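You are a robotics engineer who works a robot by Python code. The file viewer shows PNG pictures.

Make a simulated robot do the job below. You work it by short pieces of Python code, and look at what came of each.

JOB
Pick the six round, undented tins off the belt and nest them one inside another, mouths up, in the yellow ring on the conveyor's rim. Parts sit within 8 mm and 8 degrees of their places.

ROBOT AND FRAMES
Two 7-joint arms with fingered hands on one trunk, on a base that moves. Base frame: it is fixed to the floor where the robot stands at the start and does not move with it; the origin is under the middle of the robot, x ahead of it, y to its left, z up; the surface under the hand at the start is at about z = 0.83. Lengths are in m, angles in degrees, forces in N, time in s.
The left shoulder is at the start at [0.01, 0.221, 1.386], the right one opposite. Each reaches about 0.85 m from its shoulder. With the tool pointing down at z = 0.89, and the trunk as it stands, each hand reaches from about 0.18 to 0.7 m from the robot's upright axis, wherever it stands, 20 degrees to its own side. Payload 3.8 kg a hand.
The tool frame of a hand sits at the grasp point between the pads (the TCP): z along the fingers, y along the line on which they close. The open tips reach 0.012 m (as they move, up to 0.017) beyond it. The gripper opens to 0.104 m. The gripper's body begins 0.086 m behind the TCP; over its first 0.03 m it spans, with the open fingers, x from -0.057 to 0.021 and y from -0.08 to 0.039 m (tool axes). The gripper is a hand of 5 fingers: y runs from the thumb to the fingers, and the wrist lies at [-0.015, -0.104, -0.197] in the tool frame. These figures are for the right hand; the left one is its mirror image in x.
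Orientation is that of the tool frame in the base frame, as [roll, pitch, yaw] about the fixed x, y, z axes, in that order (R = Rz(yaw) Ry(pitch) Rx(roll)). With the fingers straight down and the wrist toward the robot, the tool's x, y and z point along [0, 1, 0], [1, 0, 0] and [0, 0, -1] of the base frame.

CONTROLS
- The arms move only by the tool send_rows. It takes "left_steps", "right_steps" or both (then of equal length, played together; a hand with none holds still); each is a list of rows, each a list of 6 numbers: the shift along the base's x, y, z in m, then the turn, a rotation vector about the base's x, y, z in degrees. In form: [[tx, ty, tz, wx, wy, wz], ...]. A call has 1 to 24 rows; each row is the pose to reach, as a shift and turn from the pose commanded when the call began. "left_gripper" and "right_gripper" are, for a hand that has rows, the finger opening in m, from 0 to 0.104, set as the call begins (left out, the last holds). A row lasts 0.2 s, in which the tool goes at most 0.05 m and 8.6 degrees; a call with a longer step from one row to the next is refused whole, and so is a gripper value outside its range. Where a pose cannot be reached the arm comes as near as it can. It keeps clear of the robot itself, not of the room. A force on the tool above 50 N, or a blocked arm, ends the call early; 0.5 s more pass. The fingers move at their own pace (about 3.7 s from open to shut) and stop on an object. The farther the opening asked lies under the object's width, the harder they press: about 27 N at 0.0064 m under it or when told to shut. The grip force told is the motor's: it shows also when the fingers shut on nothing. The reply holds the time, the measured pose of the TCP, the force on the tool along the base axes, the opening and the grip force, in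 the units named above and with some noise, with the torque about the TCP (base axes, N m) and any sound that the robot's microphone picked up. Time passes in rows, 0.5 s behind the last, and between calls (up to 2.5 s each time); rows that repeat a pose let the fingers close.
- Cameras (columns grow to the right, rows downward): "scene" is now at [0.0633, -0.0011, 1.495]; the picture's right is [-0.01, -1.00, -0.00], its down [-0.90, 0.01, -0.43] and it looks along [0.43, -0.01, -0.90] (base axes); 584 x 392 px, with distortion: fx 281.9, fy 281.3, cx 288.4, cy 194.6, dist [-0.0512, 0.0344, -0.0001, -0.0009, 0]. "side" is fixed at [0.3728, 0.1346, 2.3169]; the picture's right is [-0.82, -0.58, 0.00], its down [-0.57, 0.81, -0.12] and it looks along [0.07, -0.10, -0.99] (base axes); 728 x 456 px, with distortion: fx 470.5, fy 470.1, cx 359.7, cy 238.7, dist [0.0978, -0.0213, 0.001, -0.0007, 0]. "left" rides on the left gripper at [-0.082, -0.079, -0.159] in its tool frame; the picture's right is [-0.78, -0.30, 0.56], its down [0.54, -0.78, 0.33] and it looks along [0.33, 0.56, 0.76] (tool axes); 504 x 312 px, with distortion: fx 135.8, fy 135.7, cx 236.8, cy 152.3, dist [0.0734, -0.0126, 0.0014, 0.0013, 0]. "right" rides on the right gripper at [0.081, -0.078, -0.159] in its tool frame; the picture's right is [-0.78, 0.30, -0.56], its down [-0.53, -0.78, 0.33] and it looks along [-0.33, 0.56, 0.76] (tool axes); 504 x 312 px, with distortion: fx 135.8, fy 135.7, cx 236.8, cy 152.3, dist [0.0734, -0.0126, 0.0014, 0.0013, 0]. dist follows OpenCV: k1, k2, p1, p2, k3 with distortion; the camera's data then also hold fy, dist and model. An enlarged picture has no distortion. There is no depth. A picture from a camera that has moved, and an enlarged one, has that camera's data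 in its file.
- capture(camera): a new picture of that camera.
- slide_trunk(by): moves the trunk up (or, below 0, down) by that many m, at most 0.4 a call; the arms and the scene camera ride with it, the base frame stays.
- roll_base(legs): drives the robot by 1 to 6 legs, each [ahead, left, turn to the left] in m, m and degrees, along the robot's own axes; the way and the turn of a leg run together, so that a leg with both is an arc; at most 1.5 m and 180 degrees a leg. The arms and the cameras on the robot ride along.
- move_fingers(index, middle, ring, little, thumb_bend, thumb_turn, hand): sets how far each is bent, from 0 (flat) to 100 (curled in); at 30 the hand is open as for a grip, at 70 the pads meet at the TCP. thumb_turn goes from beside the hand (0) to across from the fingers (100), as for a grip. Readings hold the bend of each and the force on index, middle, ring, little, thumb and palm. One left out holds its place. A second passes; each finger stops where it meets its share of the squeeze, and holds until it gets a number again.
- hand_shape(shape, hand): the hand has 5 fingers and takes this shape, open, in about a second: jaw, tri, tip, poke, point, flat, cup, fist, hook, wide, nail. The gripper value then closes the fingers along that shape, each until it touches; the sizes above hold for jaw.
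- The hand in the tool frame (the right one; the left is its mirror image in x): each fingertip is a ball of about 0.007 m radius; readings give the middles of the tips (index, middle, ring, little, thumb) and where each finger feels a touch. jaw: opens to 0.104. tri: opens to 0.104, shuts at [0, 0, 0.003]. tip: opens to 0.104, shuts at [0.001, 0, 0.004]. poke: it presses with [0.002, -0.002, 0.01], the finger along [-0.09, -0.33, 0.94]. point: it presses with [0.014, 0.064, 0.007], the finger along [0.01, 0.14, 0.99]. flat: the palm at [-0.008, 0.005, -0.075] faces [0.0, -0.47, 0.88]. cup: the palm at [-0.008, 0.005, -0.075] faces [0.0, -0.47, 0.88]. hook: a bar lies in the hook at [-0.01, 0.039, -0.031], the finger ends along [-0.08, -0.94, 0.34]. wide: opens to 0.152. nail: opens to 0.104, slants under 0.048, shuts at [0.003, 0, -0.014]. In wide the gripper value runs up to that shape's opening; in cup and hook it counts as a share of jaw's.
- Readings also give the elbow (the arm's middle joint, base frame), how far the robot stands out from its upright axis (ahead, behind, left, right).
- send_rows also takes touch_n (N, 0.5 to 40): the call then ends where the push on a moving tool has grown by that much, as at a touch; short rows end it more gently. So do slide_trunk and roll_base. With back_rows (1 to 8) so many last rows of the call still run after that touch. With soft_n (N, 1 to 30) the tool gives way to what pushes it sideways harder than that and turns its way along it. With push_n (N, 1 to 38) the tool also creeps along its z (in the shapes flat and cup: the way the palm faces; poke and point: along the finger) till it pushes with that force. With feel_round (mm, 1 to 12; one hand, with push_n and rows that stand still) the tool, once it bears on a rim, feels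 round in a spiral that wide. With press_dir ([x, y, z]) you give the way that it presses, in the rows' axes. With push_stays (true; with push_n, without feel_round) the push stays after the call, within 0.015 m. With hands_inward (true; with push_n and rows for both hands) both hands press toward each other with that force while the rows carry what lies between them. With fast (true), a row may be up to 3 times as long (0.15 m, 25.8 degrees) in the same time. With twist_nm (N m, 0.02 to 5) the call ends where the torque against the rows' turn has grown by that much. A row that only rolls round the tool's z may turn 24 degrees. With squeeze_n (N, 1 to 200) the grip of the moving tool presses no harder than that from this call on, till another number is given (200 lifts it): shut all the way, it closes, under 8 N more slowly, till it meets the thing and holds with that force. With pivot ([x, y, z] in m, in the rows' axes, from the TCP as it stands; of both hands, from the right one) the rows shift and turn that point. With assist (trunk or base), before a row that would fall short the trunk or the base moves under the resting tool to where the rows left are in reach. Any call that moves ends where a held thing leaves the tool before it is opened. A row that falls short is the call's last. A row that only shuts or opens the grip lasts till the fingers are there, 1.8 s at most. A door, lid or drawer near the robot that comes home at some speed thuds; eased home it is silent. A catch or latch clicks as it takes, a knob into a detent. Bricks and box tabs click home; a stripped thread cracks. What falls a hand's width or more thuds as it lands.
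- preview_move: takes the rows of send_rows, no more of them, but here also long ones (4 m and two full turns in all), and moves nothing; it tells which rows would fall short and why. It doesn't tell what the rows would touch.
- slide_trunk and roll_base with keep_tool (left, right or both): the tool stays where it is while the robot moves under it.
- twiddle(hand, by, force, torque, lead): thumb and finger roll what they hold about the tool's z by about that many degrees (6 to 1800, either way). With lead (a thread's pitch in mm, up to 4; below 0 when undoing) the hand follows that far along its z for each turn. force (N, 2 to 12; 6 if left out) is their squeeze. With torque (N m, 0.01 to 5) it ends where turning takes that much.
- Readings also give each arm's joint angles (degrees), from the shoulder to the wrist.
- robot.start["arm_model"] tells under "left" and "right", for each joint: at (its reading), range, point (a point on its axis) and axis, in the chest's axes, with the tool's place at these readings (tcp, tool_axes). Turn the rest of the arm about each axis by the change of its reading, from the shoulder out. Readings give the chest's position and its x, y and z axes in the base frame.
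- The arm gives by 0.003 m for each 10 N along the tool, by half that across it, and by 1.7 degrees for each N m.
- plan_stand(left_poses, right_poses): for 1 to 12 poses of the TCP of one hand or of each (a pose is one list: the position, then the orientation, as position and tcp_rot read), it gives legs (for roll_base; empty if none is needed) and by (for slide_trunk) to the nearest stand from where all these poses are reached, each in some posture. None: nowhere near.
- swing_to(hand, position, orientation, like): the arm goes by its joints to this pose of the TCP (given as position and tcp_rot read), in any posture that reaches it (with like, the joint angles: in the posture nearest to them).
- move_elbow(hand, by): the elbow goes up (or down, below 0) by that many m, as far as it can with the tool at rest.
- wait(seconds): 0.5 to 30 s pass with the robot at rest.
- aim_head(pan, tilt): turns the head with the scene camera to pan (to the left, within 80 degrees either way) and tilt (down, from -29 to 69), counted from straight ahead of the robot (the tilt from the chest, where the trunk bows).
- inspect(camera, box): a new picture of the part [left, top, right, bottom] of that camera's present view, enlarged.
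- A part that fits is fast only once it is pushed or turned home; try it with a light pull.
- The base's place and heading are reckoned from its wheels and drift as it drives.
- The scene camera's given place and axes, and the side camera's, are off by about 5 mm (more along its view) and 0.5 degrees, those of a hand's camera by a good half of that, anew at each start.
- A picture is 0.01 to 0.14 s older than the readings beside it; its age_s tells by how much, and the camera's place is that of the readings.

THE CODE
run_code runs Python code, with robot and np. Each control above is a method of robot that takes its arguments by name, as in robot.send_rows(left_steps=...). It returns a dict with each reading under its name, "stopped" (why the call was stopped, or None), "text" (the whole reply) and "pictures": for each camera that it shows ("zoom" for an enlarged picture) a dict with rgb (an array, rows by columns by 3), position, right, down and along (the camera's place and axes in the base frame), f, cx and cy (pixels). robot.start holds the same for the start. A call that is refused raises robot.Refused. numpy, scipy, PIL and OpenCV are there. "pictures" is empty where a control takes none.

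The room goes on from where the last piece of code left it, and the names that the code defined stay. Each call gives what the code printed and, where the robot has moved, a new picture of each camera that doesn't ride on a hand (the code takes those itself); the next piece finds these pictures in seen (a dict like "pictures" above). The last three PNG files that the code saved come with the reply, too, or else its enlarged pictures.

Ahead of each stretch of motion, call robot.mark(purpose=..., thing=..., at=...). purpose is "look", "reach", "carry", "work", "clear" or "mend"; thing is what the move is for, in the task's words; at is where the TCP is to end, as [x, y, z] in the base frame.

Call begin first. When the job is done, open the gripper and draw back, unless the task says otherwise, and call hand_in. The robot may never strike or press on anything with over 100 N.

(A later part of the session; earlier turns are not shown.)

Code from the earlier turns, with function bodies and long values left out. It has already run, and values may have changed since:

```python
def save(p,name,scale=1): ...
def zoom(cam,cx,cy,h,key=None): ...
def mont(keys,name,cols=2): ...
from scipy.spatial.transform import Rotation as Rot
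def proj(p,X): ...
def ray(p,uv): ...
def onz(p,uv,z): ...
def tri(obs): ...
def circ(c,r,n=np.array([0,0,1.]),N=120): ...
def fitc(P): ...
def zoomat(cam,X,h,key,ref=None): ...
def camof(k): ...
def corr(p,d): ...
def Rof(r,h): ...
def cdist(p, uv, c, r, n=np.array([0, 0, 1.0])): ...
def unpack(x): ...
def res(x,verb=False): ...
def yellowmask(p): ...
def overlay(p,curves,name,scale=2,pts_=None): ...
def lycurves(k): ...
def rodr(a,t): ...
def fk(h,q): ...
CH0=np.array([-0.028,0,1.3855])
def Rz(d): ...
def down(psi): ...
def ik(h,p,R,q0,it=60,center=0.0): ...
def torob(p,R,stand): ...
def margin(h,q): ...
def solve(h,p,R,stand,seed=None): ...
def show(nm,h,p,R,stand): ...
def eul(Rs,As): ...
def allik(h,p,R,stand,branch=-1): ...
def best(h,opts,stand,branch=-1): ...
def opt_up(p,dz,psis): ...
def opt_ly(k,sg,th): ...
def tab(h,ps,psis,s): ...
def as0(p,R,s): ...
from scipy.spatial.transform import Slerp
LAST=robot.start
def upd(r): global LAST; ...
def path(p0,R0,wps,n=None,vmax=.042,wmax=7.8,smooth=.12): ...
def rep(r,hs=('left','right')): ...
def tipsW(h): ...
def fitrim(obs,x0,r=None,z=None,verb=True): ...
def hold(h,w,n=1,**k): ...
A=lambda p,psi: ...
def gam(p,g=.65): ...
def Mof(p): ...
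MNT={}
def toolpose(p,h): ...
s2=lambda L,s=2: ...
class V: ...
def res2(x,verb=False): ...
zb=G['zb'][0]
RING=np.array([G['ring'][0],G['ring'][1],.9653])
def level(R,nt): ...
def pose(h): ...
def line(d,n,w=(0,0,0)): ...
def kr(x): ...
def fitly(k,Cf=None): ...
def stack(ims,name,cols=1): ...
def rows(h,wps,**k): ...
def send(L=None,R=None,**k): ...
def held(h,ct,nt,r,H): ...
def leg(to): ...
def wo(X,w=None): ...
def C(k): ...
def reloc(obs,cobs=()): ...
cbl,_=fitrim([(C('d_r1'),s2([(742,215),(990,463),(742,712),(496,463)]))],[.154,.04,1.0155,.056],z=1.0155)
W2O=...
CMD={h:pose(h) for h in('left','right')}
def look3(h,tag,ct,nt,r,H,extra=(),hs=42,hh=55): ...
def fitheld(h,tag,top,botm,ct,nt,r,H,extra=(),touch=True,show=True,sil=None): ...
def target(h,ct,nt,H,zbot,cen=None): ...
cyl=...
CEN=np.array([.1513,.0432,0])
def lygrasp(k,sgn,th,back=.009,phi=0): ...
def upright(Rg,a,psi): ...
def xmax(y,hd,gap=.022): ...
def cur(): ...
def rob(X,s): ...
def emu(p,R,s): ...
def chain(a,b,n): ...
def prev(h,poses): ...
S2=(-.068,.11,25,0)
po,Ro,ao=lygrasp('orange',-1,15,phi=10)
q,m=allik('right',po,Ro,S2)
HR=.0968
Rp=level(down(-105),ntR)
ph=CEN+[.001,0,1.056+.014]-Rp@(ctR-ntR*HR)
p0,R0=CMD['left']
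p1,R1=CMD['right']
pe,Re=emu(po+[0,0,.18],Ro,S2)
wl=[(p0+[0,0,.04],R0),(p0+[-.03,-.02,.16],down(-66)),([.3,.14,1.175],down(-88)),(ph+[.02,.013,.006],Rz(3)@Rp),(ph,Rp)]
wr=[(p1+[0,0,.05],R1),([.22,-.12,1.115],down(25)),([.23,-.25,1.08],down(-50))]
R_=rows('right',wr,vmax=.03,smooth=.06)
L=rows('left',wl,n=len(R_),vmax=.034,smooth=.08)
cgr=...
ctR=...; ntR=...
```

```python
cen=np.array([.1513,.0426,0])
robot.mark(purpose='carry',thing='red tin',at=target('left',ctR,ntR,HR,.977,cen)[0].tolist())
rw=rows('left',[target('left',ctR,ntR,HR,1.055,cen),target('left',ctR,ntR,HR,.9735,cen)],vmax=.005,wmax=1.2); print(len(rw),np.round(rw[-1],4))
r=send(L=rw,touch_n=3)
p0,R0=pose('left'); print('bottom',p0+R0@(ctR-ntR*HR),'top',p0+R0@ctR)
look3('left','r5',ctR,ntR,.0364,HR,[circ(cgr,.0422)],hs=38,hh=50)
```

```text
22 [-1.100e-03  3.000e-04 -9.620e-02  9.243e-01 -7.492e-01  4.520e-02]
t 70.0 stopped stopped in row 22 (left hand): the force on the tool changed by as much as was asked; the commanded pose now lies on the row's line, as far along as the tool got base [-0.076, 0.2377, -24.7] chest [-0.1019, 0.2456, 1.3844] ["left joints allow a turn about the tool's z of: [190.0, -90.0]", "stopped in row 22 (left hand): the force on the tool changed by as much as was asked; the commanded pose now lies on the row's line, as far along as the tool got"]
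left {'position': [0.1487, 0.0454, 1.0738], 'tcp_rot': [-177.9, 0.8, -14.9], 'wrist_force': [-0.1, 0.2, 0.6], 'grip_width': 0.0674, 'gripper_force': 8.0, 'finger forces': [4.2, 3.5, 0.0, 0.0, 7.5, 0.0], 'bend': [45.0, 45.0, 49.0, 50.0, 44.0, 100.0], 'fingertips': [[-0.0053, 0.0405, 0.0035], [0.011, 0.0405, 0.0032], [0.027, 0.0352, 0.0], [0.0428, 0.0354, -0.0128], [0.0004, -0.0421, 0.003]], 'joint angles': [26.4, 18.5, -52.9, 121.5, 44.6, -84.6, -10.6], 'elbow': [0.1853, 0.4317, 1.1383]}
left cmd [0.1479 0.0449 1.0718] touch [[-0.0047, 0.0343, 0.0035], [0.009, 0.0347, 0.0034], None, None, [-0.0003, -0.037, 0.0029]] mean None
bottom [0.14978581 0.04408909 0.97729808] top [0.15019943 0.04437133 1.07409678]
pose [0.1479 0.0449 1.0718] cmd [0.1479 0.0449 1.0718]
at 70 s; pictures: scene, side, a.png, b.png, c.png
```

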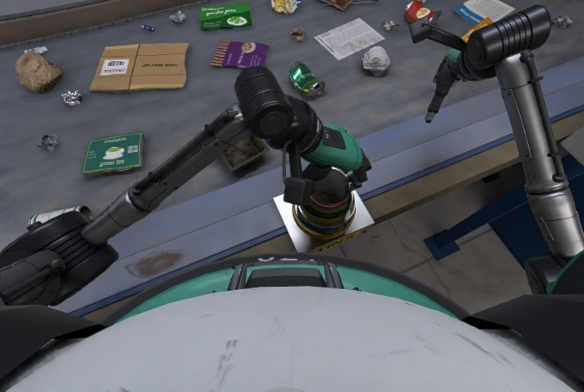

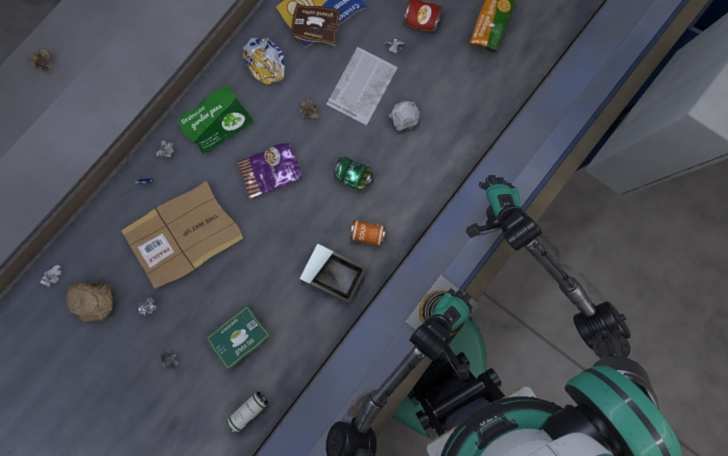

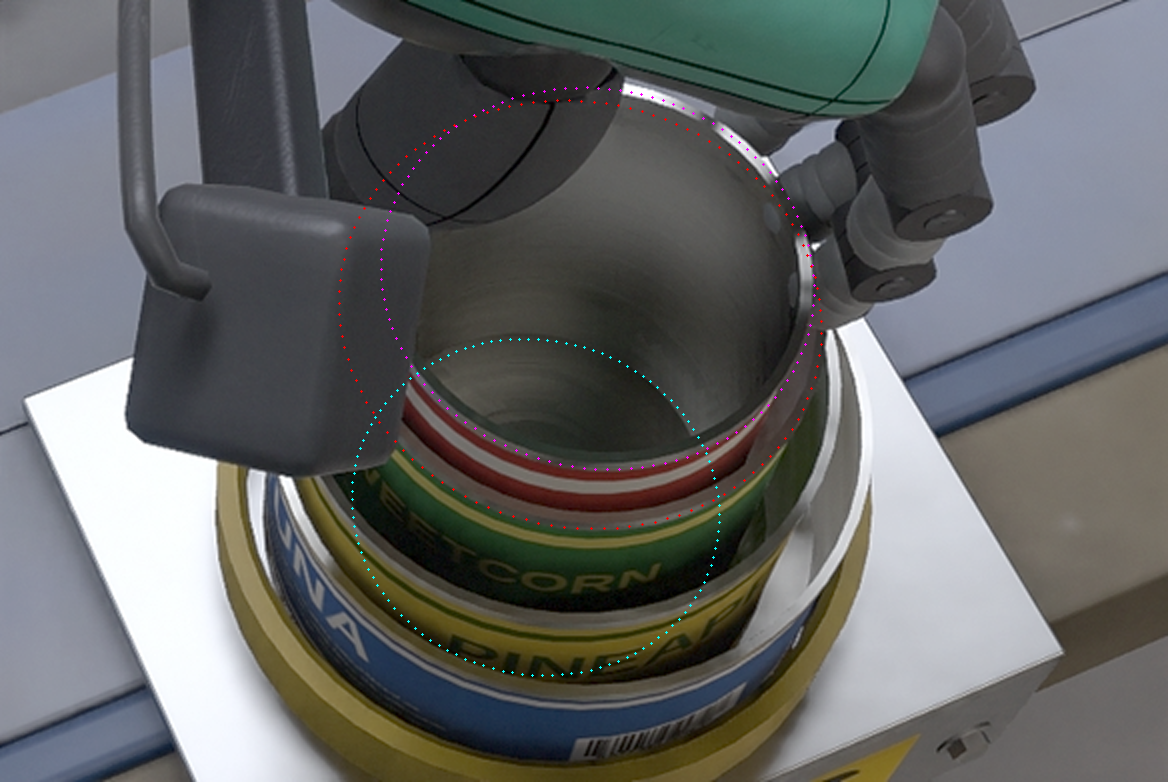

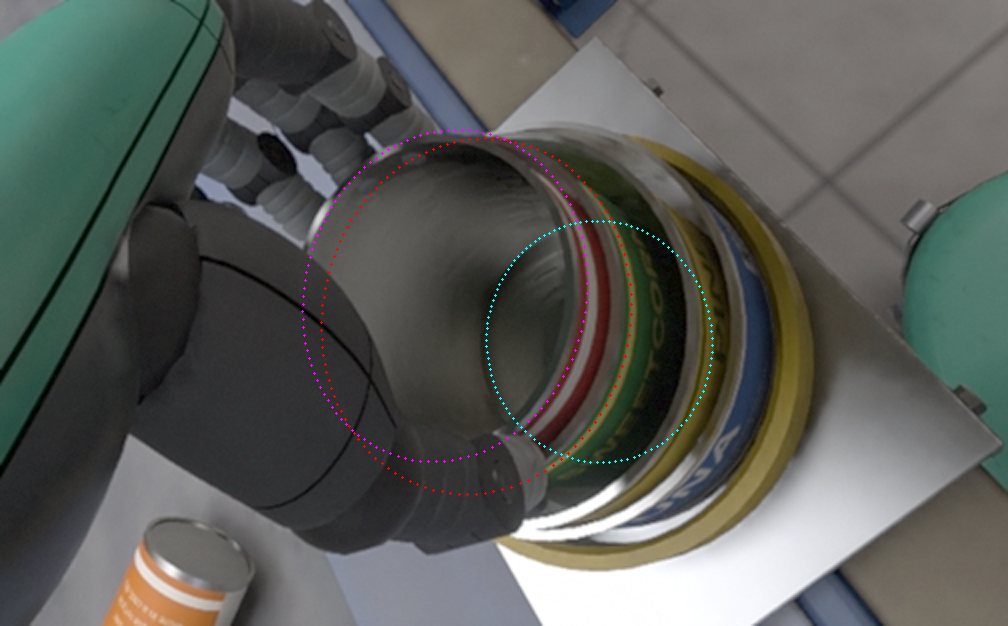

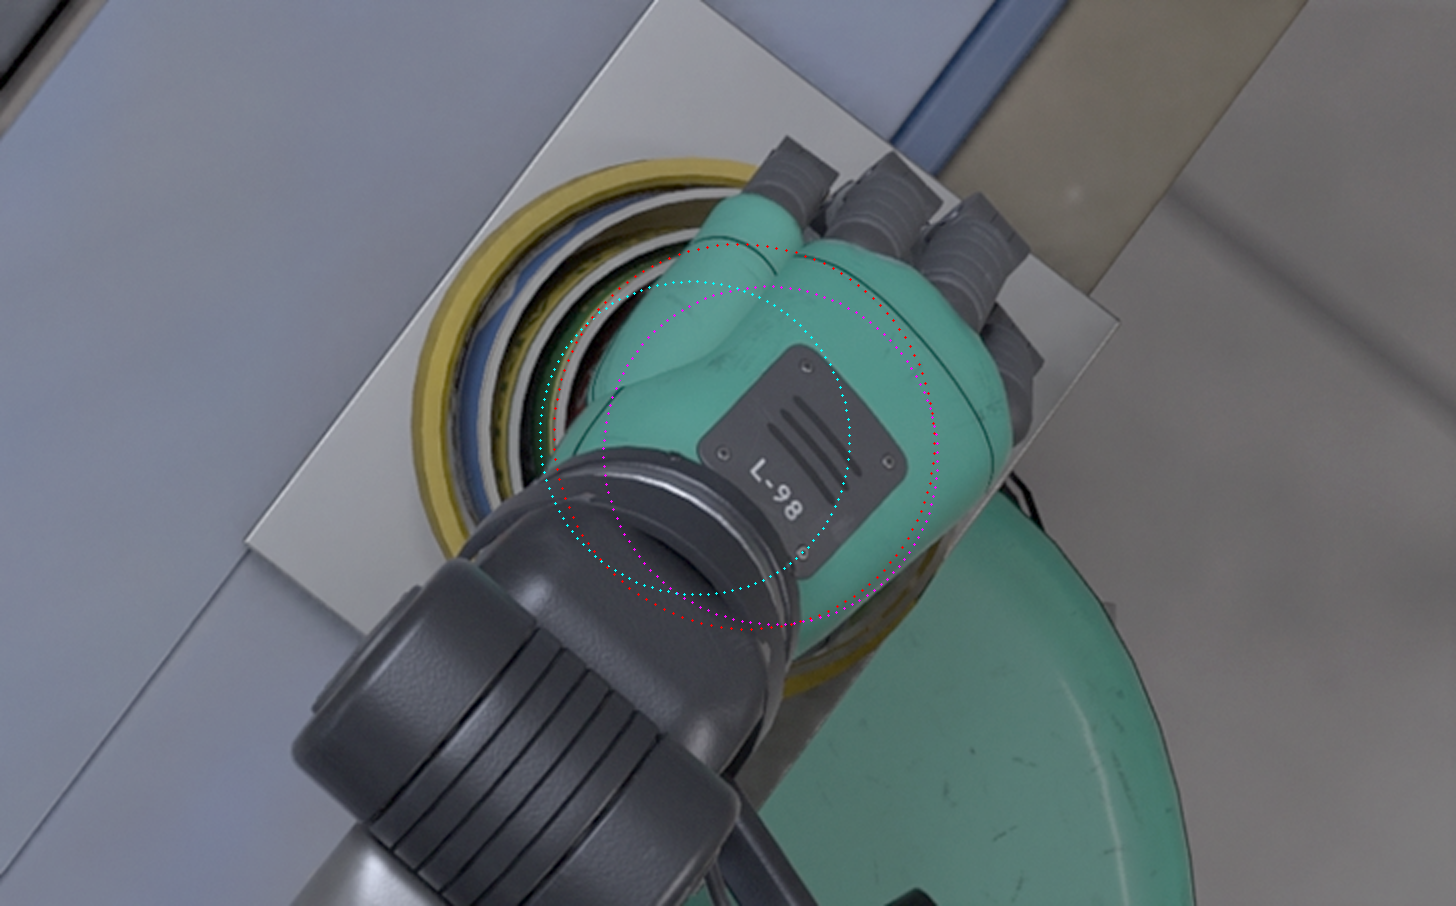

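```python
p0,R0=CMD['left']
robot.mark(purpose='clear',thing='red tin',at=(p0+[0,0,.05]).tolist())
r=send(L=np.zeros((1,6)),left_gripper=.092)
def rimclear(X):
    u=X[0]-.043*X[1]; prof=np.array([[a,np.interp(a,[.15,.22,.325],[.962,.962,.915])] for a in np.linspace(.15,.325,40)])
    return round(min(np.hypot(prof[:,0]-u,prof[:,1]-X[2]).min(),X[2]-zb),3)
def lyg(k,h,sg,th,phi,back):
    p,R,a=lygrasp(k,sg,th,back,phi); R=Rz(W2O[2])@R; return wo(p)-R@np.array([.001 if h=='left' else -.001,0,.0035]),R,Rz(W2O[2])@a
for th in(30,40,45):
    pw,Rw,aw=lyg('white','left',1,th,-12,.0115)
    cam=pw+Rw@MNT['left'][0]; wr_=pw+Rw@[.015,-.104,-.197]; q,m=allik('left',pw,Rw,cur())
    print(th,np.round(cam,3),rimclear(cam),np.round(wr_,3),rimclear(wr_),np.round(q),m,[(ps,int(min(allik('left',RING+[0,0,z],upright(Rw,aw,ps),S2)[1] for z in(.125,.24)))) for ps in(-110,-90,-70,-50,-30)])
pw,Rw,aw=lyg('white','left',1,35,-12,.0115)
wl=[(p0+[0,0,.05],R0),([.3,.25,1.12],down(-65)),(pw+[-.01,-.04,.15],Rw),(pw+[0,-.005,.06],Rw)]
Ru=upright(Rw,aw,-60)
print(prev('left',wl+[(pw,Rw),(pw+[0,0,.14],Rw),emu([.25,.4,1.17],upright(Rw,aw,-5),S2)if False else emu([.25,.4,1.17],upright(Rw,aw,10),S2),emu([.2,.2,1.21],upright(Rw,aw,-30),S2),emu(RING+[0,0,.24],Ru,S2),emu(RING+[0,0,.125],Ru,S2)]))
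```

```text
t 71.3 stopped None base [-0.076, 0.2377, -24.7] chest [-0.1022, 0.246, 1.3844] ["left joints allow a turn about the tool's z of: [190.0, -90.0]"]
left {'position': [0.1487, 0.0458, 1.0742], 'tcp_rot': [-177.9, 0.7, -14.8], 'wrist_force': [-0.7, 0.4, -0.2], 'grip_width': 0.0918, 'gripper_force': 0.1, 'finger forces': [0.0, 0.1, 0.0, 0.0, 0.0, 0.1], 'bend': [35.0, 35.0, 35.0, 35.0, 34.0, 98.0], 'fingertips': [[-0.0055, 0.0532, 0.0038], [0.0105, 0.0527, 0.0032], [0.0281, 0.0531, 0.0003], [0.0429, 0.0526, -0.0166], [0.0011, -0.0553, 0.0028]], 'joint angles': [26.4, 18.5, -52.8, 121.5, 44.6, -84.6, -10.5], 'elbow': [0.1858, 0.4329, 1.1378]}
left cmd [0.1479 0.0449 1.0718] touch None mean [-0.07, -0.15, -0.17]
30 [0.348 0.422 0.973] 0.055 [0.353 0.487 1.056] 0.132 [-16.  26.   9.  94.  -3. -59.   3.] 49.40654891820819 [(-110, -8), (-90, 17), (-70, 32), (-50, 31), (-30, 15)]
40 [0.339 0.409 0.945] 0.026 [0.343 0.459 1.039] 0.112 [-15.  38.  -7.  93. -10. -63.  20.] 50.61479972081182 [(-110, 3), (-90, 21), (-70, 34), (-50, 27), (-30, 13)]
45 [0.334 0.404 0.931] 0.011 [0.337 0.446 1.028] 0.1 [-15.  32.  -5.  92. -19. -64.  16.] 51.41128714689211 [(-110, 9), (-90, 22), (-70, 35), (-50, 25), (-30, 12)]
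every row is in reach
at 71 s; pictures: scene, side
```

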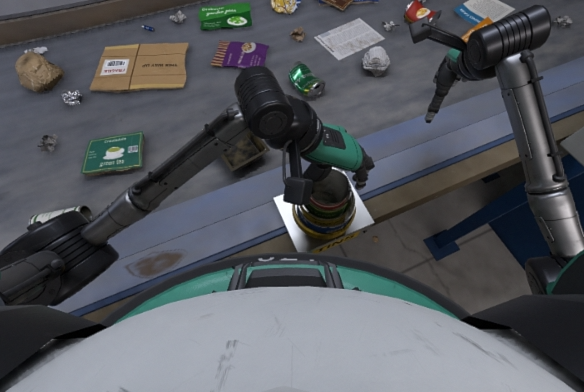

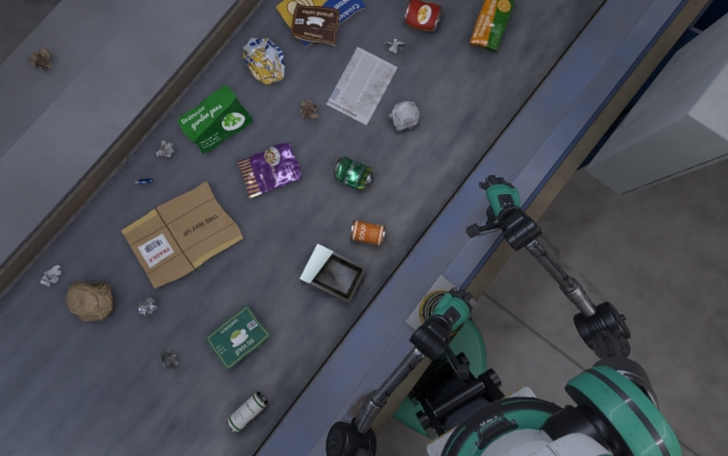

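```python
pw,Rw,aw=lyg('white','left',1,30,-12,.0115)
wl=[(p0+[0,0,.05],R0),([.3,.25,1.12],down(-65)),(pw+[-.01,-.04,.15],Rw),(pw+[0,0,.055],Rw)]
L=rows('left',wl,vmax=.042,smooth=.07); R_=rows('right',[(pe,Re)],n=len(L),wmax=4)
print(len(L),np.round(L[:4],3))
robot.mark(purpose='reach',thing='white tin',at=pw.tolist())
r=send(L=L,R=R_,right_gripper=.088)
```

```text
20 [[ 0.0000e+00  0.0000e+00  9.0000e-03 -0.0000e+00 -0.0000e+00  3.0000e-03]
 [ 1.0000e-03  2.0000e-03  3.3000e-02 -1.6000e-02 -9.0000e-03  3.3300e-01]
 [ 1.6000e-02  2.1000e-02  4.9000e-02 -2.0400e-01 -1.0900e-01  4.1290e+00]
 [ 4.0000e-02  5.4000e-02  5.0000e-02 -5.1600e-01 -2.7600e-01  1.0456e+01]]
t 75.8 stopped None base [-0.076, 0.2377, -24.7] chest [-0.1021, 0.2463, 1.3847] ["left joints allow a turn about the tool's z of: [190.0, -180.0]", "right joints allow a turn about the tool's z of: [60.0, -190.0]"]
left {'position': [0.4377, 0.5579, 0.9208], 'tcp_rot': [-165.9, -29.5, 70.7], 'wrist_force': [1.2, -0.2, -0.5], 'grip_width': 0.0918, 'gripper_force': 0.0, 'finger forces': [0.0, 0.0, 0.0, 0.0, 0.1, 0.0], 'bend': [34.0, 35.0, 35.0, 35.0, 34.0, 98.0], 'fingertips': [[-0.0055, 0.0532, 0.0038], [0.0105, 0.0527, 0.0032], [0.0281, 0.0531, 0.0003], [0.0429, 0.0526, -0.0166], [-0.0002, -0.0538, 0.0021]], 'joint angles': [-22.0, 49.7, 1.7, 104.3, 10.7, -66.1, 20.8], 'elbow': [0.0838, 0.6525, 1.2012]}
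right {'position': [0.1964, -0.2818, 1.0428], 'tcp_rot': [-169.2, 14.6, -23.9], 'wrist_force': [0.8, 0.9, -0.5], 'grip_width': 0.0873, 'gripper_force': 0.1, 'finger forces': [0.0, 0.0, 0.0, 0.0, 0.0, 0.0], 'bend': [36.0, 36.0, 36.0, 37.0, 37.0, 98.0], 'fingertips': [[0.0056, 0.0513, 0.0045], [-0.0116, 0.0515, 0.0039], [-0.0267, 0.0526, -0.0002], [-0.0434, 0.0502, -0.015], [-0.0004, -0.052, 0.0035]], 'joint angles': [33.2, -1.7, 12.8, 80.1, -41.4, -115.3, 58.9], 'elbow': [0.0082, -0.0471, 1.1544]}
left cmd [0.4344 0.5568 0.9155] touch None mean None
right cmd [ 0.1934 -0.2809  1.0431] touch None mean None
at 76 s; pictures: scene, side
```

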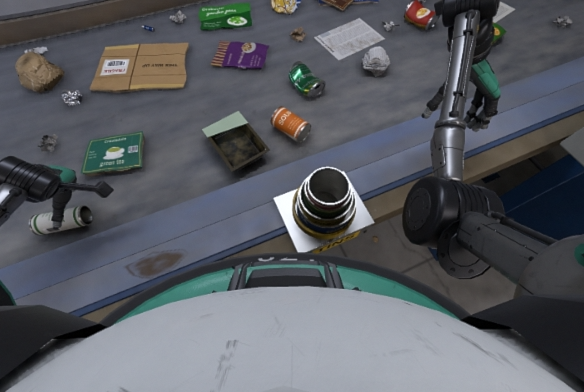

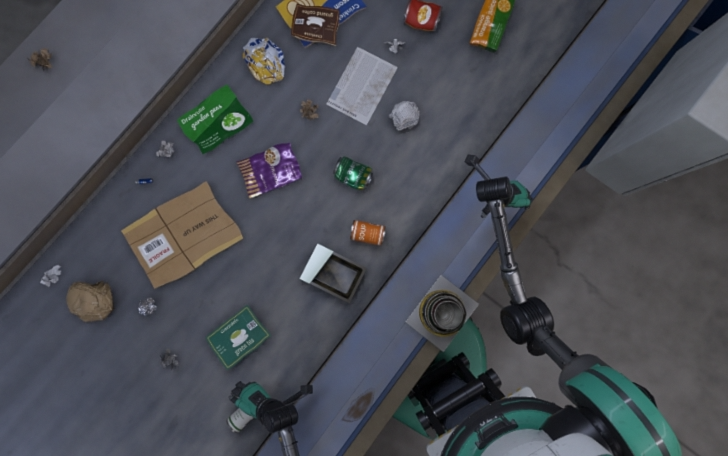

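```python
print(pose('left')[0],CMD['left'][0])
cw=[wo(c) for c in lycurves('white')]
zoomat('left',pw-aw*.03,42,'l_w1'); overlay(gam(C('l_w1')),cw+[tipsW('left')],'a.png',2)
zoomat('scene',CEN+[0,0,1.03],36,'s_n1'); zoomat('side',CEN+[0,0,1.03],38,'d_n1')
cv=[circ([.1505,.0443,1.073],.0364),circ(cgr,.0422),circ(cyl,.0495),circ(wo(cbl),.0563)]
overlay(gam(C('s_n1')),cv,'b.png',2); overlay(gam(C('d_n1')),cv,'c.png',2)
```

```text
[0.43481655 0.55705277 0.91787842] [0.43441042 0.55682194 0.91545651]
at 76 s; pictures: a.png, b.png, c.png
```

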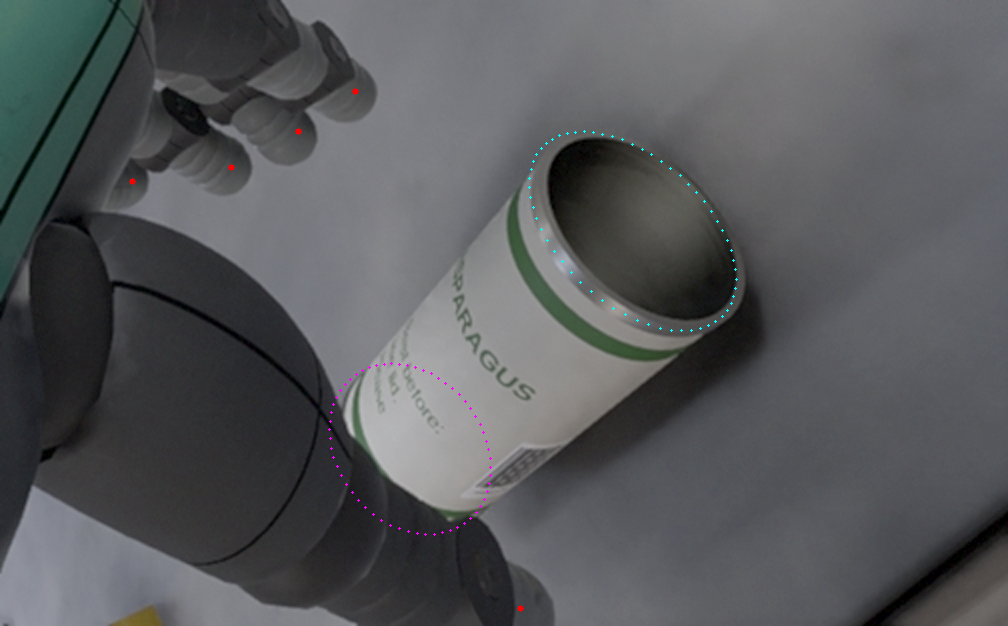

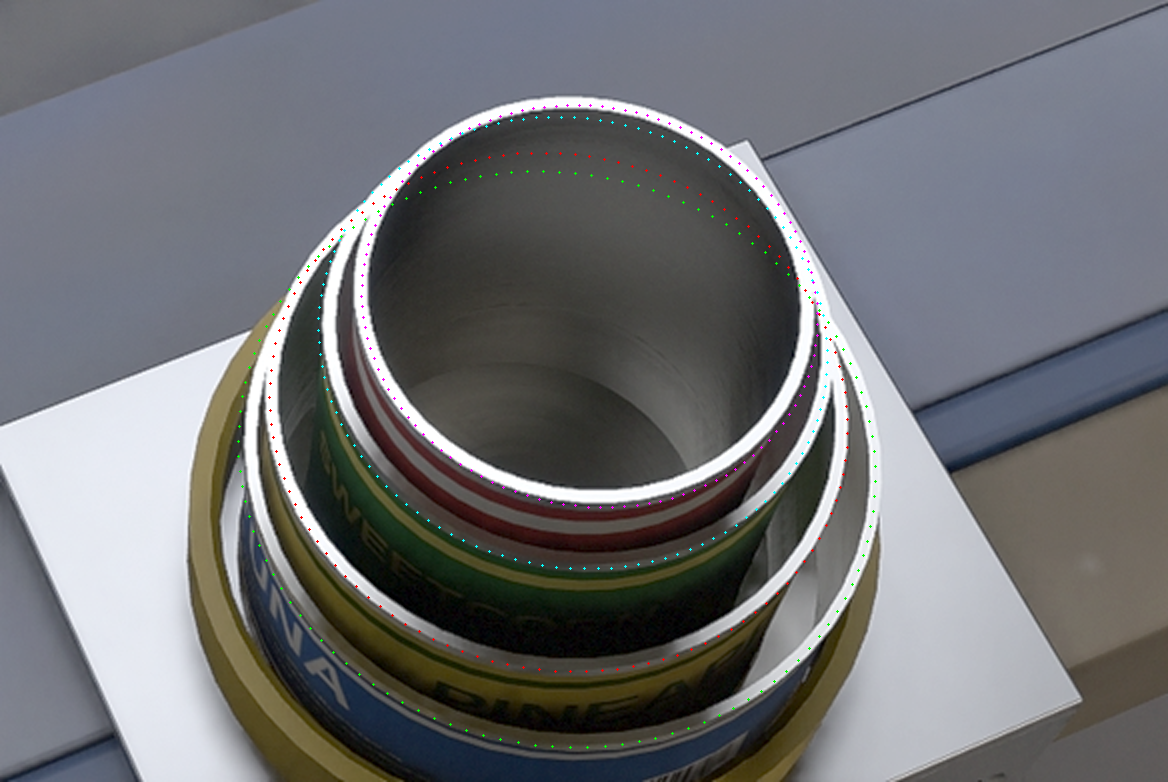

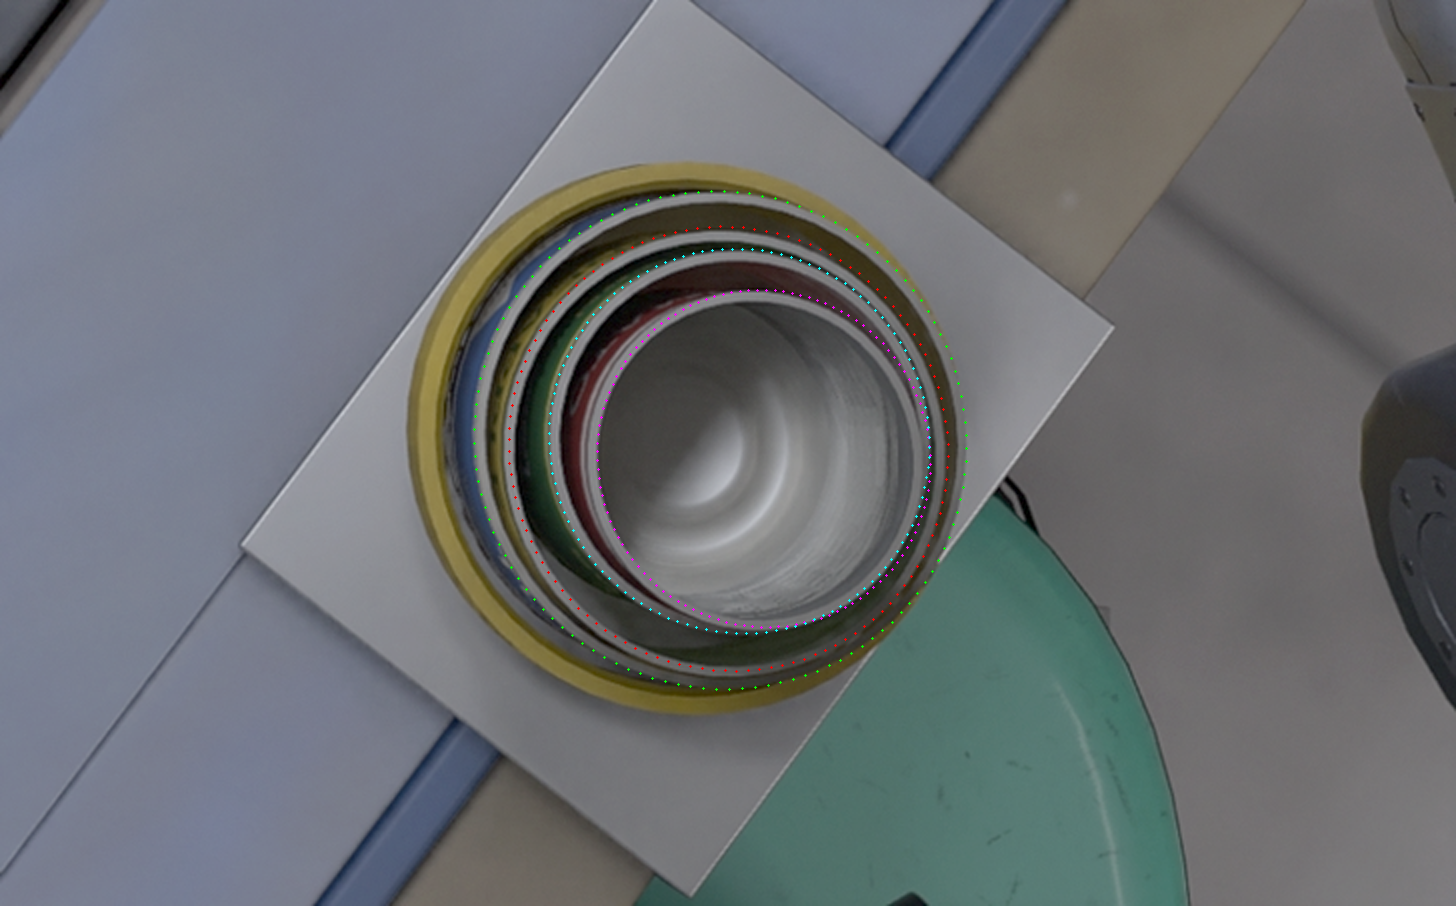

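```python
crd,_=fitrim([(C('s_n1'),s2([(570,96),(816,300),(600,504),(355,285)])),(C('d_n1'),s2([(755,292),(924,462),(755,631),(587,462)]))],[.151,.045,1.073,.0364],r=.0364)
def ow(X): return (np.asarray(X)-[W2O[0],W2O[1],0])@Rz(W2O[2])
NEST={'blue':cbl,'yellow':ow(cyl),'green':ow(cgr),'red':ow(crd)}; print(NEST)
r=send(L=rows('left',[(pw,Rw)],vmax=.012),left_gripper=.074)
```

```text
[0.1512 0.0454 1.075 ] 0.0364 res [ 0.8  2.3  1.5 -0.4  0.1 -1.3  0.7  3.1]
{'blue': array([0.15397252, 0.03893684, 1.0155    ]), 'yellow': array([0.15451942, 0.04088463, 1.03416872]), 'green': array([0.15688494, 0.03959089, 1.05397391]), 'red': array([0.15433791, 0.042179  , 1.07501243])}
t 77.9 stopped None base [-0.076, 0.2377, -24.7] chest [-0.1022, 0.2463, 1.3846] ["left joints allow a turn about the tool's z of: [130.0, -140.0]"]
left {'position': [0.4378, 0.557, 0.8649], 'tcp_rot': [-165.9, -29.5, 70.7], 'wrist_force': [0.0, 0.1, -0.4], 'grip_width': 0.077, 'gripper_force': 0.1, 'finger forces': [0.1, 0.0, 0.0, 0.1, 0.0, 0.1], 'bend': [41.0, 42.0, 41.0, 41.0, 40.0, 99.0], 'fingertips': [[-0.0058, 0.0445, 0.0035], [0.0106, 0.0438, 0.0043], [0.0276, 0.0446, 0.0], [0.0431, 0.0457, -0.0144], [0.0003, -0.0453, 0.003]], 'joint angles': [-17.0, 44.7, -4.5, 94.3, 5.0, -59.5, 21.7], 'elbow': [0.0824, 0.6291, 1.1759]}
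left cmd [0.4344 0.5568 0.8605] touch None mean None
at 78 s; pictures: scene, side
```

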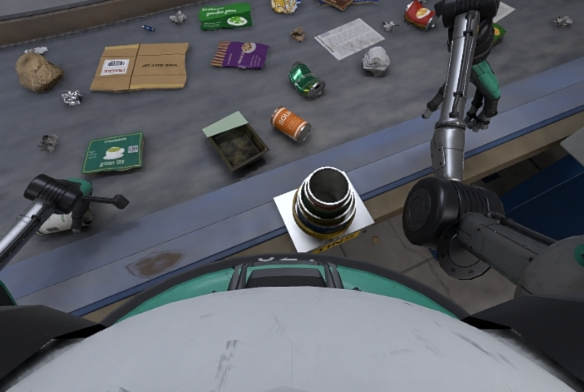

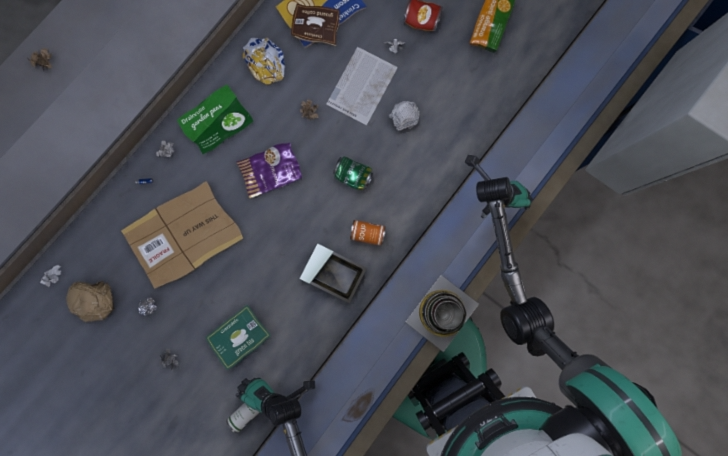

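```python
def tipsW(h): p,R=pose(h); return p+np.array(LAST[h+'_fingertips'])@R.T
print(pose('left')[0],CMD['left'][0]); mouth=cw[1].mean(0); tw=tipsW('left'); print('depth',np.round((mouth-tw)@aw,4),'z',np.round(tw[:,2],4))
zoomat('left',pw-aw*.02,42,'l_w2'); overlay(gam(C('l_w2')),cw+[tw],'a.png',2)
zoomat('scene',pw-aw*.02,33,'s_w2'); overlay(gam(C('s_w2')),cw+[tw],'b.png',2)
```

```text
[0.4357539  0.55645383 0.86210855] [0.43441042 0.55682194 0.86045651]
depth [0.0057 0.0202 0.0328 0.0389 0.0105] z [0.8469 0.8545 0.8663 0.8859 0.8693]
at 78 s; pictures: a.png, b.png
```

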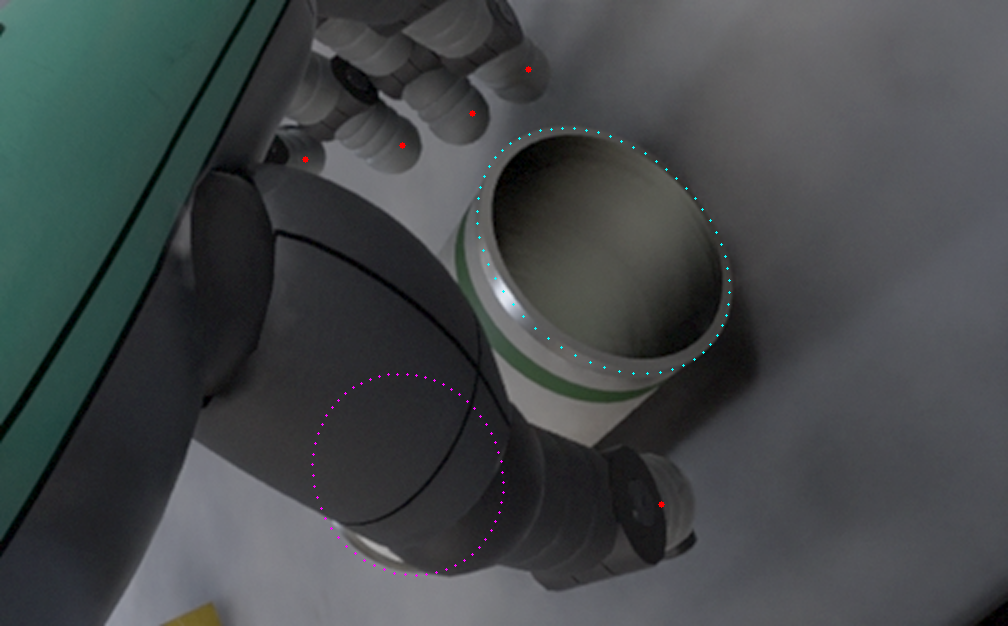

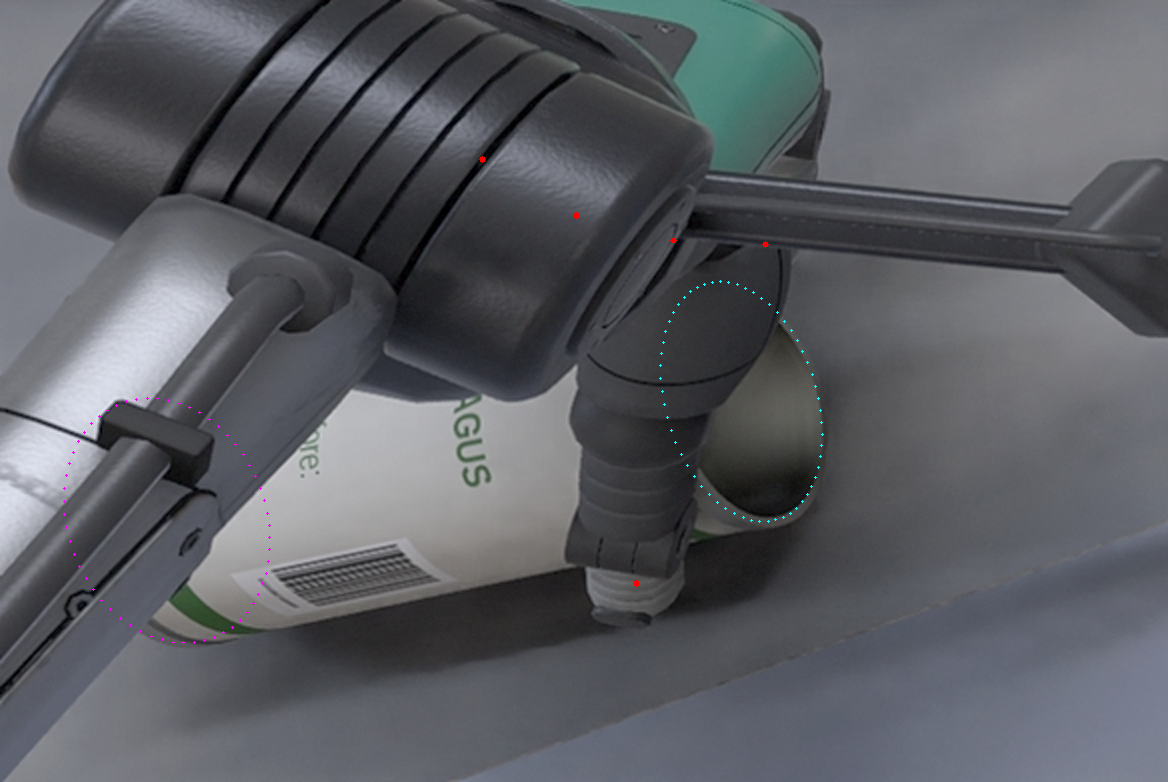

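```python
r=upd(robot.move_fingers(hand='left',index=64,middle=64,thumb_bend=64,ring=29,little=29)); rep(r,['left']); print(r.get('left_touch'))
zoomat('left',pw-aw*.02,42,'l_w3'); overlay(gam(C('l_w3')),cw+[tipsW('left')],'a.png',2)
```

```text
t 79.1 stopped None base [-0.076, 0.2377, -24.7] chest [-0.1024, 0.2462, 1.3846] []
left {'position': [0.4364, 0.5582, 0.864], 'tcp_rot': [-165.9, -29.5, 70.7], 'wrist_force': [0.3, 0.2, 0.5], 'grip_width': 0.0474, 'gripper_force': 4.7, 'finger forces': [2.8, 1.9, 0.0, 0.1, 5.3, 0.0], 'bend': [47.0, 48.0, 34.0, 40.0, 60.0, 99.0], 'fingertips': [[-0.0057, 0.0351, 0.0047], [0.012, 0.0348, 0.0058], [0.0287, 0.0552, -0.0007], [0.0414, 0.0475, -0.0144], [-0.0017, -0.0279, 0.0032]], 'joint angles': [-17.1, 44.7, -4.5, 94.4, 5.0, -59.6, 21.7], 'elbow': [0.0824, 0.6291, 1.1759]}
[[-0.0082, 0.0311, 0.0053], [0.0116, 0.0301, 0.0081], None, None, [-0.0021, -0.0218, 0.0038]]
at 79 s; pictures: scene, side, a.png
```

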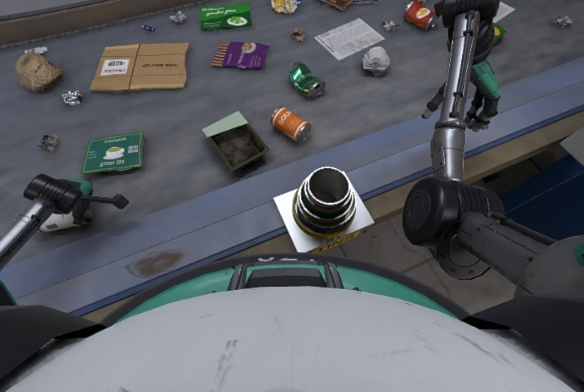

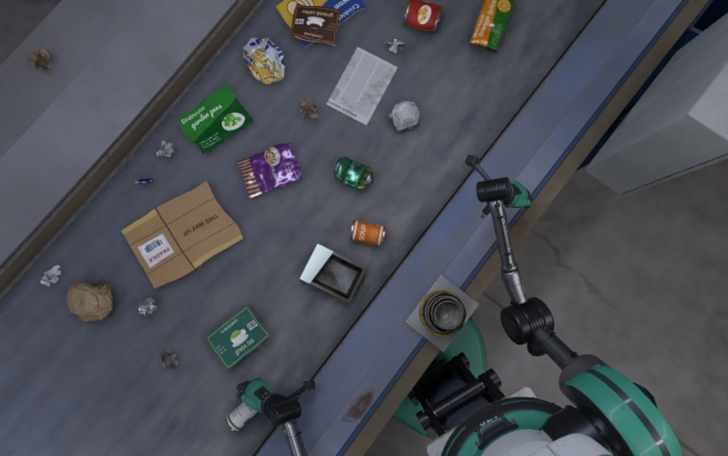

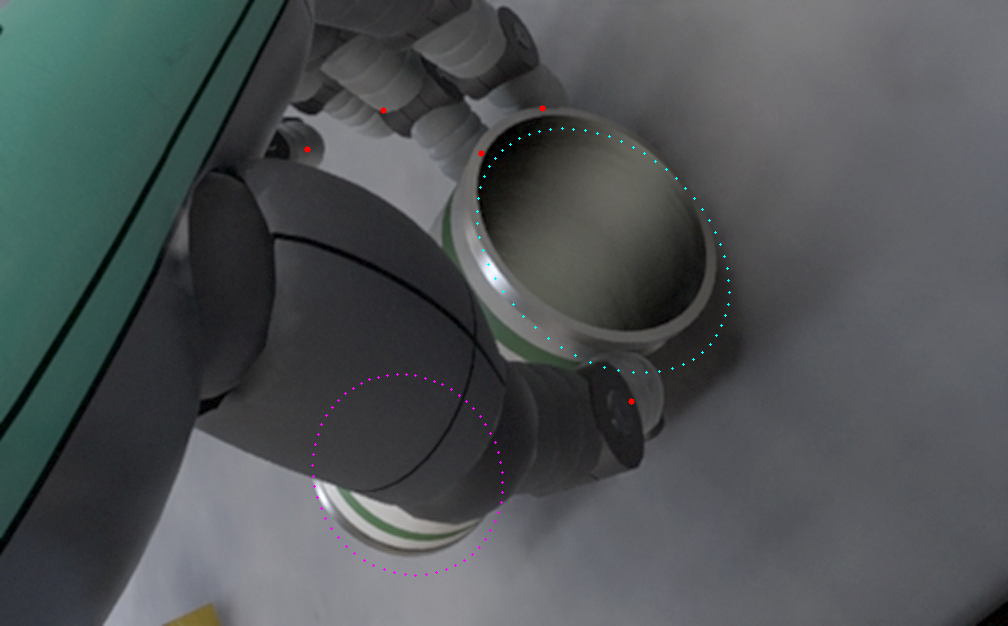

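```python
r=upd(robot.wait(seconds=.5)); rep(r,['left']); print(r.get('left_touch'))
pc,Rc=emu([.26,.33,1.19],upright(Rw,aw,-15),S2); print(pc)
def part(Rg,a,f):
    w=np.cross(a,[0,0,1.]); return rodr(w/np.linalg.norm(w),np.pi/2*f)@Rg
wl=[(pw+[0,0,.025],Rw),(pw+[0,-.02,.19],Rz(-8)@part(Rw,aw,.6)),([.37,.35,1.15],Slerp([0,1],Rot.from_matrix([part(Rw,aw,1),Rc]))(.55).as_matrix()),(pc,Rc)]
print(prev('left',wl))
L=rows('left',wl,vmax=.04,wmax=7,smooth=.07); print(len(L))
for a in L[::2]:
    R=Rot.from_rotvec(a[3:],degrees=True).as_matrix(); p=pw+a[:3]; ax=R@aw; b=p-ax*.105; q,m=allik('left',p,R@Rw,cur())
    print(np.round(p,3),'bottom',np.round(b,3),rimclear(b),'wrist',np.round(p+R@Rw@[.015,-.104,-.197],2),int(m))
```

```text
t 79.6 stopped None base [-0.076, 0.2377, -24.7] chest [-0.1023, 0.2462, 1.3846] []
left {'position': [0.4366, 0.5582, 0.8641], 'tcp_rot': [-165.9, -29.6, 70.6], 'wrist_force': [0.0, 0.0, 1.4], 'grip_width': 0.0474, 'gripper_force': 4.8, 'finger forces': [2.9, 2.2, 0.0, 0.1, 5.5, 0.0], 'bend': [47.0, 48.0, 33.0, 40.0, 60.0, 99.0], 'fingertips': [[-0.0072, 0.0358, 0.0055], [0.0105, 0.0355, 0.006], [0.0281, 0.0563, -0.0009], [0.0415, 0.0483, -0.015], [-0.0017, -0.0279, 0.0032]], 'joint angles': [-17.1, 44.8, -4.5, 94.4, 5.0, -59.6, 21.7], 'elbow': [0.0824, 0.6291, 1.1759]}
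[[-0.0082, 0.0305, 0.0045], [0.0107, 0.0298, 0.0088], None, None, [-0.0017, -0.0213, 0.0046]]
[0.30393408 0.12983854 1.19      ]
every row is in reach
23
[0.434 0.557 0.868] bottom [0.457 0.659 0.868] 0.035 wrist [0.35 0.49 1.06] 48
[0.434 0.554 0.91 ] bottom [0.459 0.655 0.895] 0.063 wrist [0.36 0.51 1.12] 41
[0.434 0.549 0.951] bottom [0.46  0.643 0.912] 0.08 wrist [0.37 0.56 1.17] 39
[0.434 0.544 0.991] bottom [0.46  0.627 0.932] 0.099 wrist [0.39 0.6  1.2 ] 41
[0.434 0.539 1.032] bottom [0.457 0.605 0.954] 0.113 wrist [0.4  0.64 1.23] 41
[0.422 0.501 1.069] bottom [0.441 0.549 0.978] 0.112 wrist [0.42 0.64 1.24] 39
[0.4   0.436 1.104] bottom [0.412 0.464 1.003] 0.111 wrist [0.42 0.61 1.24] 40
[0.377 0.371 1.138] bottom [0.381 0.378 1.034] 0.124 wrist [0.43 0.56 1.24] 41
[0.355 0.302 1.159] bottom [0.355 0.302 1.054] 0.134 wrist [0.43 0.49 1.24] 39
[0.334 0.229 1.172] bottom [0.334 0.229 1.067] 0.138 wrist [0.42 0.41 1.26] 37
[0.312 0.158 1.185] bottom [0.312 0.158 1.08 ] 0.143 wrist [0.42 0.33 1.27] 38
[0.304 0.13  1.19 ] bottom [0.304 0.13  1.085] 0.144 wrist [0.42 0.3  1.28] 40
at 80 s; pictures: scene, side
```

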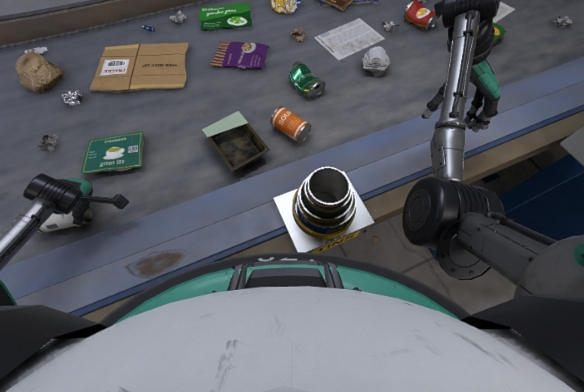

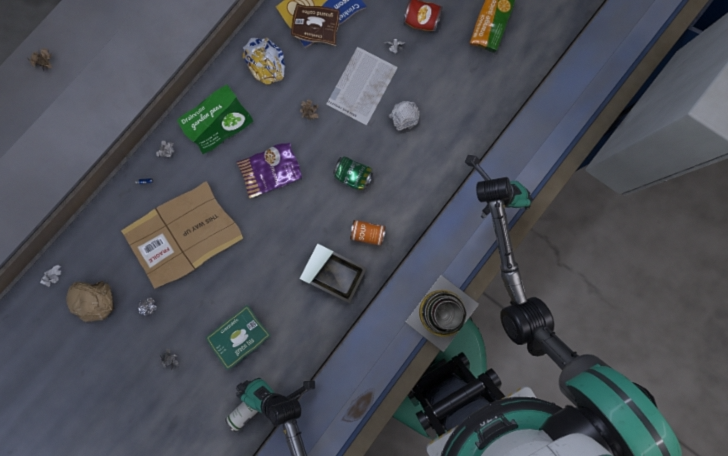

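```python
def tipup(p,R,a,Lb,r,yaw=0):
    return [(p+[0,0,Lb*np.sin(np.radians(al))-r*(1-np.cos(np.radians(al)))+m],Rz(yaw*al/60)@part(R,a,al/90)) for al,m in((15,.005),(30,.008),(45,.012),(60,.022))]
wl=tipup(pw,Rw,aw,.102,.026)+[(pw+[-.01,-.07,.2],Rz(-6)@part(Rw,aw,.95)),([.37,.33,1.15],Slerp([0,1],Rot.from_matrix([part(Rw,aw,1),Rc]))(.55).as_matrix()),(pc,Rc)]
L=rows('left',wl,vmax=.044,wmax=7.8,smooth=.05); print(len(L),np.linalg.norm(np.diff(L[:,:3],axis=0),axis=1).max(),np.linalg.norm(np.diff(L[:,3:],axis=0),axis=1).max()); print(prev('left',wl))
print([round((pw+a[:3]-Rot.from_rotvec(a[3:],degrees=True).apply(aw)*.105)[2],3) for a in L])
robot.mark(purpose='carry',thing='white tin',at=pc.tolist())
r=send(L=L)
```

```text
23 0.04321932165434857 7.682591713490344
every row is in reach
[np.float64(0.861), np.float64(0.862), np.float64(0.863), np.float64(0.863), np.float64(0.863), np.float64(0.863), np.float64(0.863), np.float64(0.864), np.float64(0.87), np.float64(0.891), np.float64(0.917), np.float64(0.944), np.float64(0.968), np.float64(0.988), np.float64(1.009), np.float64(1.029), np.float64(1.046), np.float64(1.055), np.float64(1.063), np.float64(1.071), np.float64(1.079), np.float64(1.083), np.float64(1.085)]
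t 84.6 stopped None base [-0.076, 0.2377, -24.7] chest [-0.1021, 0.2463, 1.3848] ["left joints allow a turn about the tool's z of: [100.0, -170.0]"]
left {'position': [0.3054, 0.1298, 1.1945], 'tcp_rot': [-179.8, 59.5, 25.2], 'wrist_force': [-0.2, -1.2, -1.1], 'grip_width': 0.0474, 'gripper_force': 4.8, 'finger forces': [3.2, 1.9, 0.0, 0.0, 5.1, 0.0], 'bend': [47.0, 48.0, 33.0, 40.0, 60.0, 99.0], 'fingertips': [[-0.0072, 0.0358, 0.0055], [0.0111, 0.0336, 0.0061], [0.0281, 0.0563, -0.0009], [0.0415, 0.0483, -0.015], [-0.0019, -0.0256, 0.004]], 'joint angles': [25.4, 38.5, -21.7, 103.8, 103.2, -74.7, 12.0], 'elbow': [0.2142, 0.533, 1.1869]}
left cmd [0.3039 0.1298 1.19  ] touch [[-0.0077, 0.0306, 0.005], [0.0106, 0.0296, 0.008], None, None, [-0.0017, -0.0199, 0.0038]] mean None
at 85 s; pictures: scene, side
```

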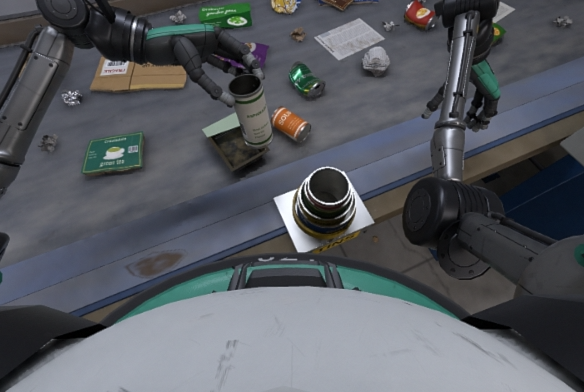

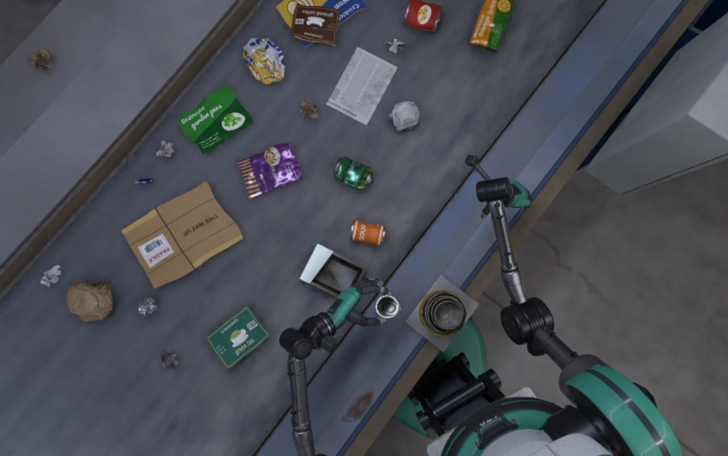

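```python
HW=.1135; ntW=Rw.T@aw; ctW=Rw.T@(mouth-np.array([0.4357539,0.55645383,0.86210855]))+[0,.0055,0]; print(ctW,ntW)
look3('left','w4',ctW,ntW,.0259,HW,hs=44,hh=50)
```

```text
[-0.00985143  0.00448263 -0.00056515] [-8.66025404e-01 -4.44797843e-17 -5.00000000e-01]
pose [0.3035 0.1291 1.1946] cmd [0.3039 0.1298 1.19  ]
at 85 s; pictures: a.png, b.png, c.png
```

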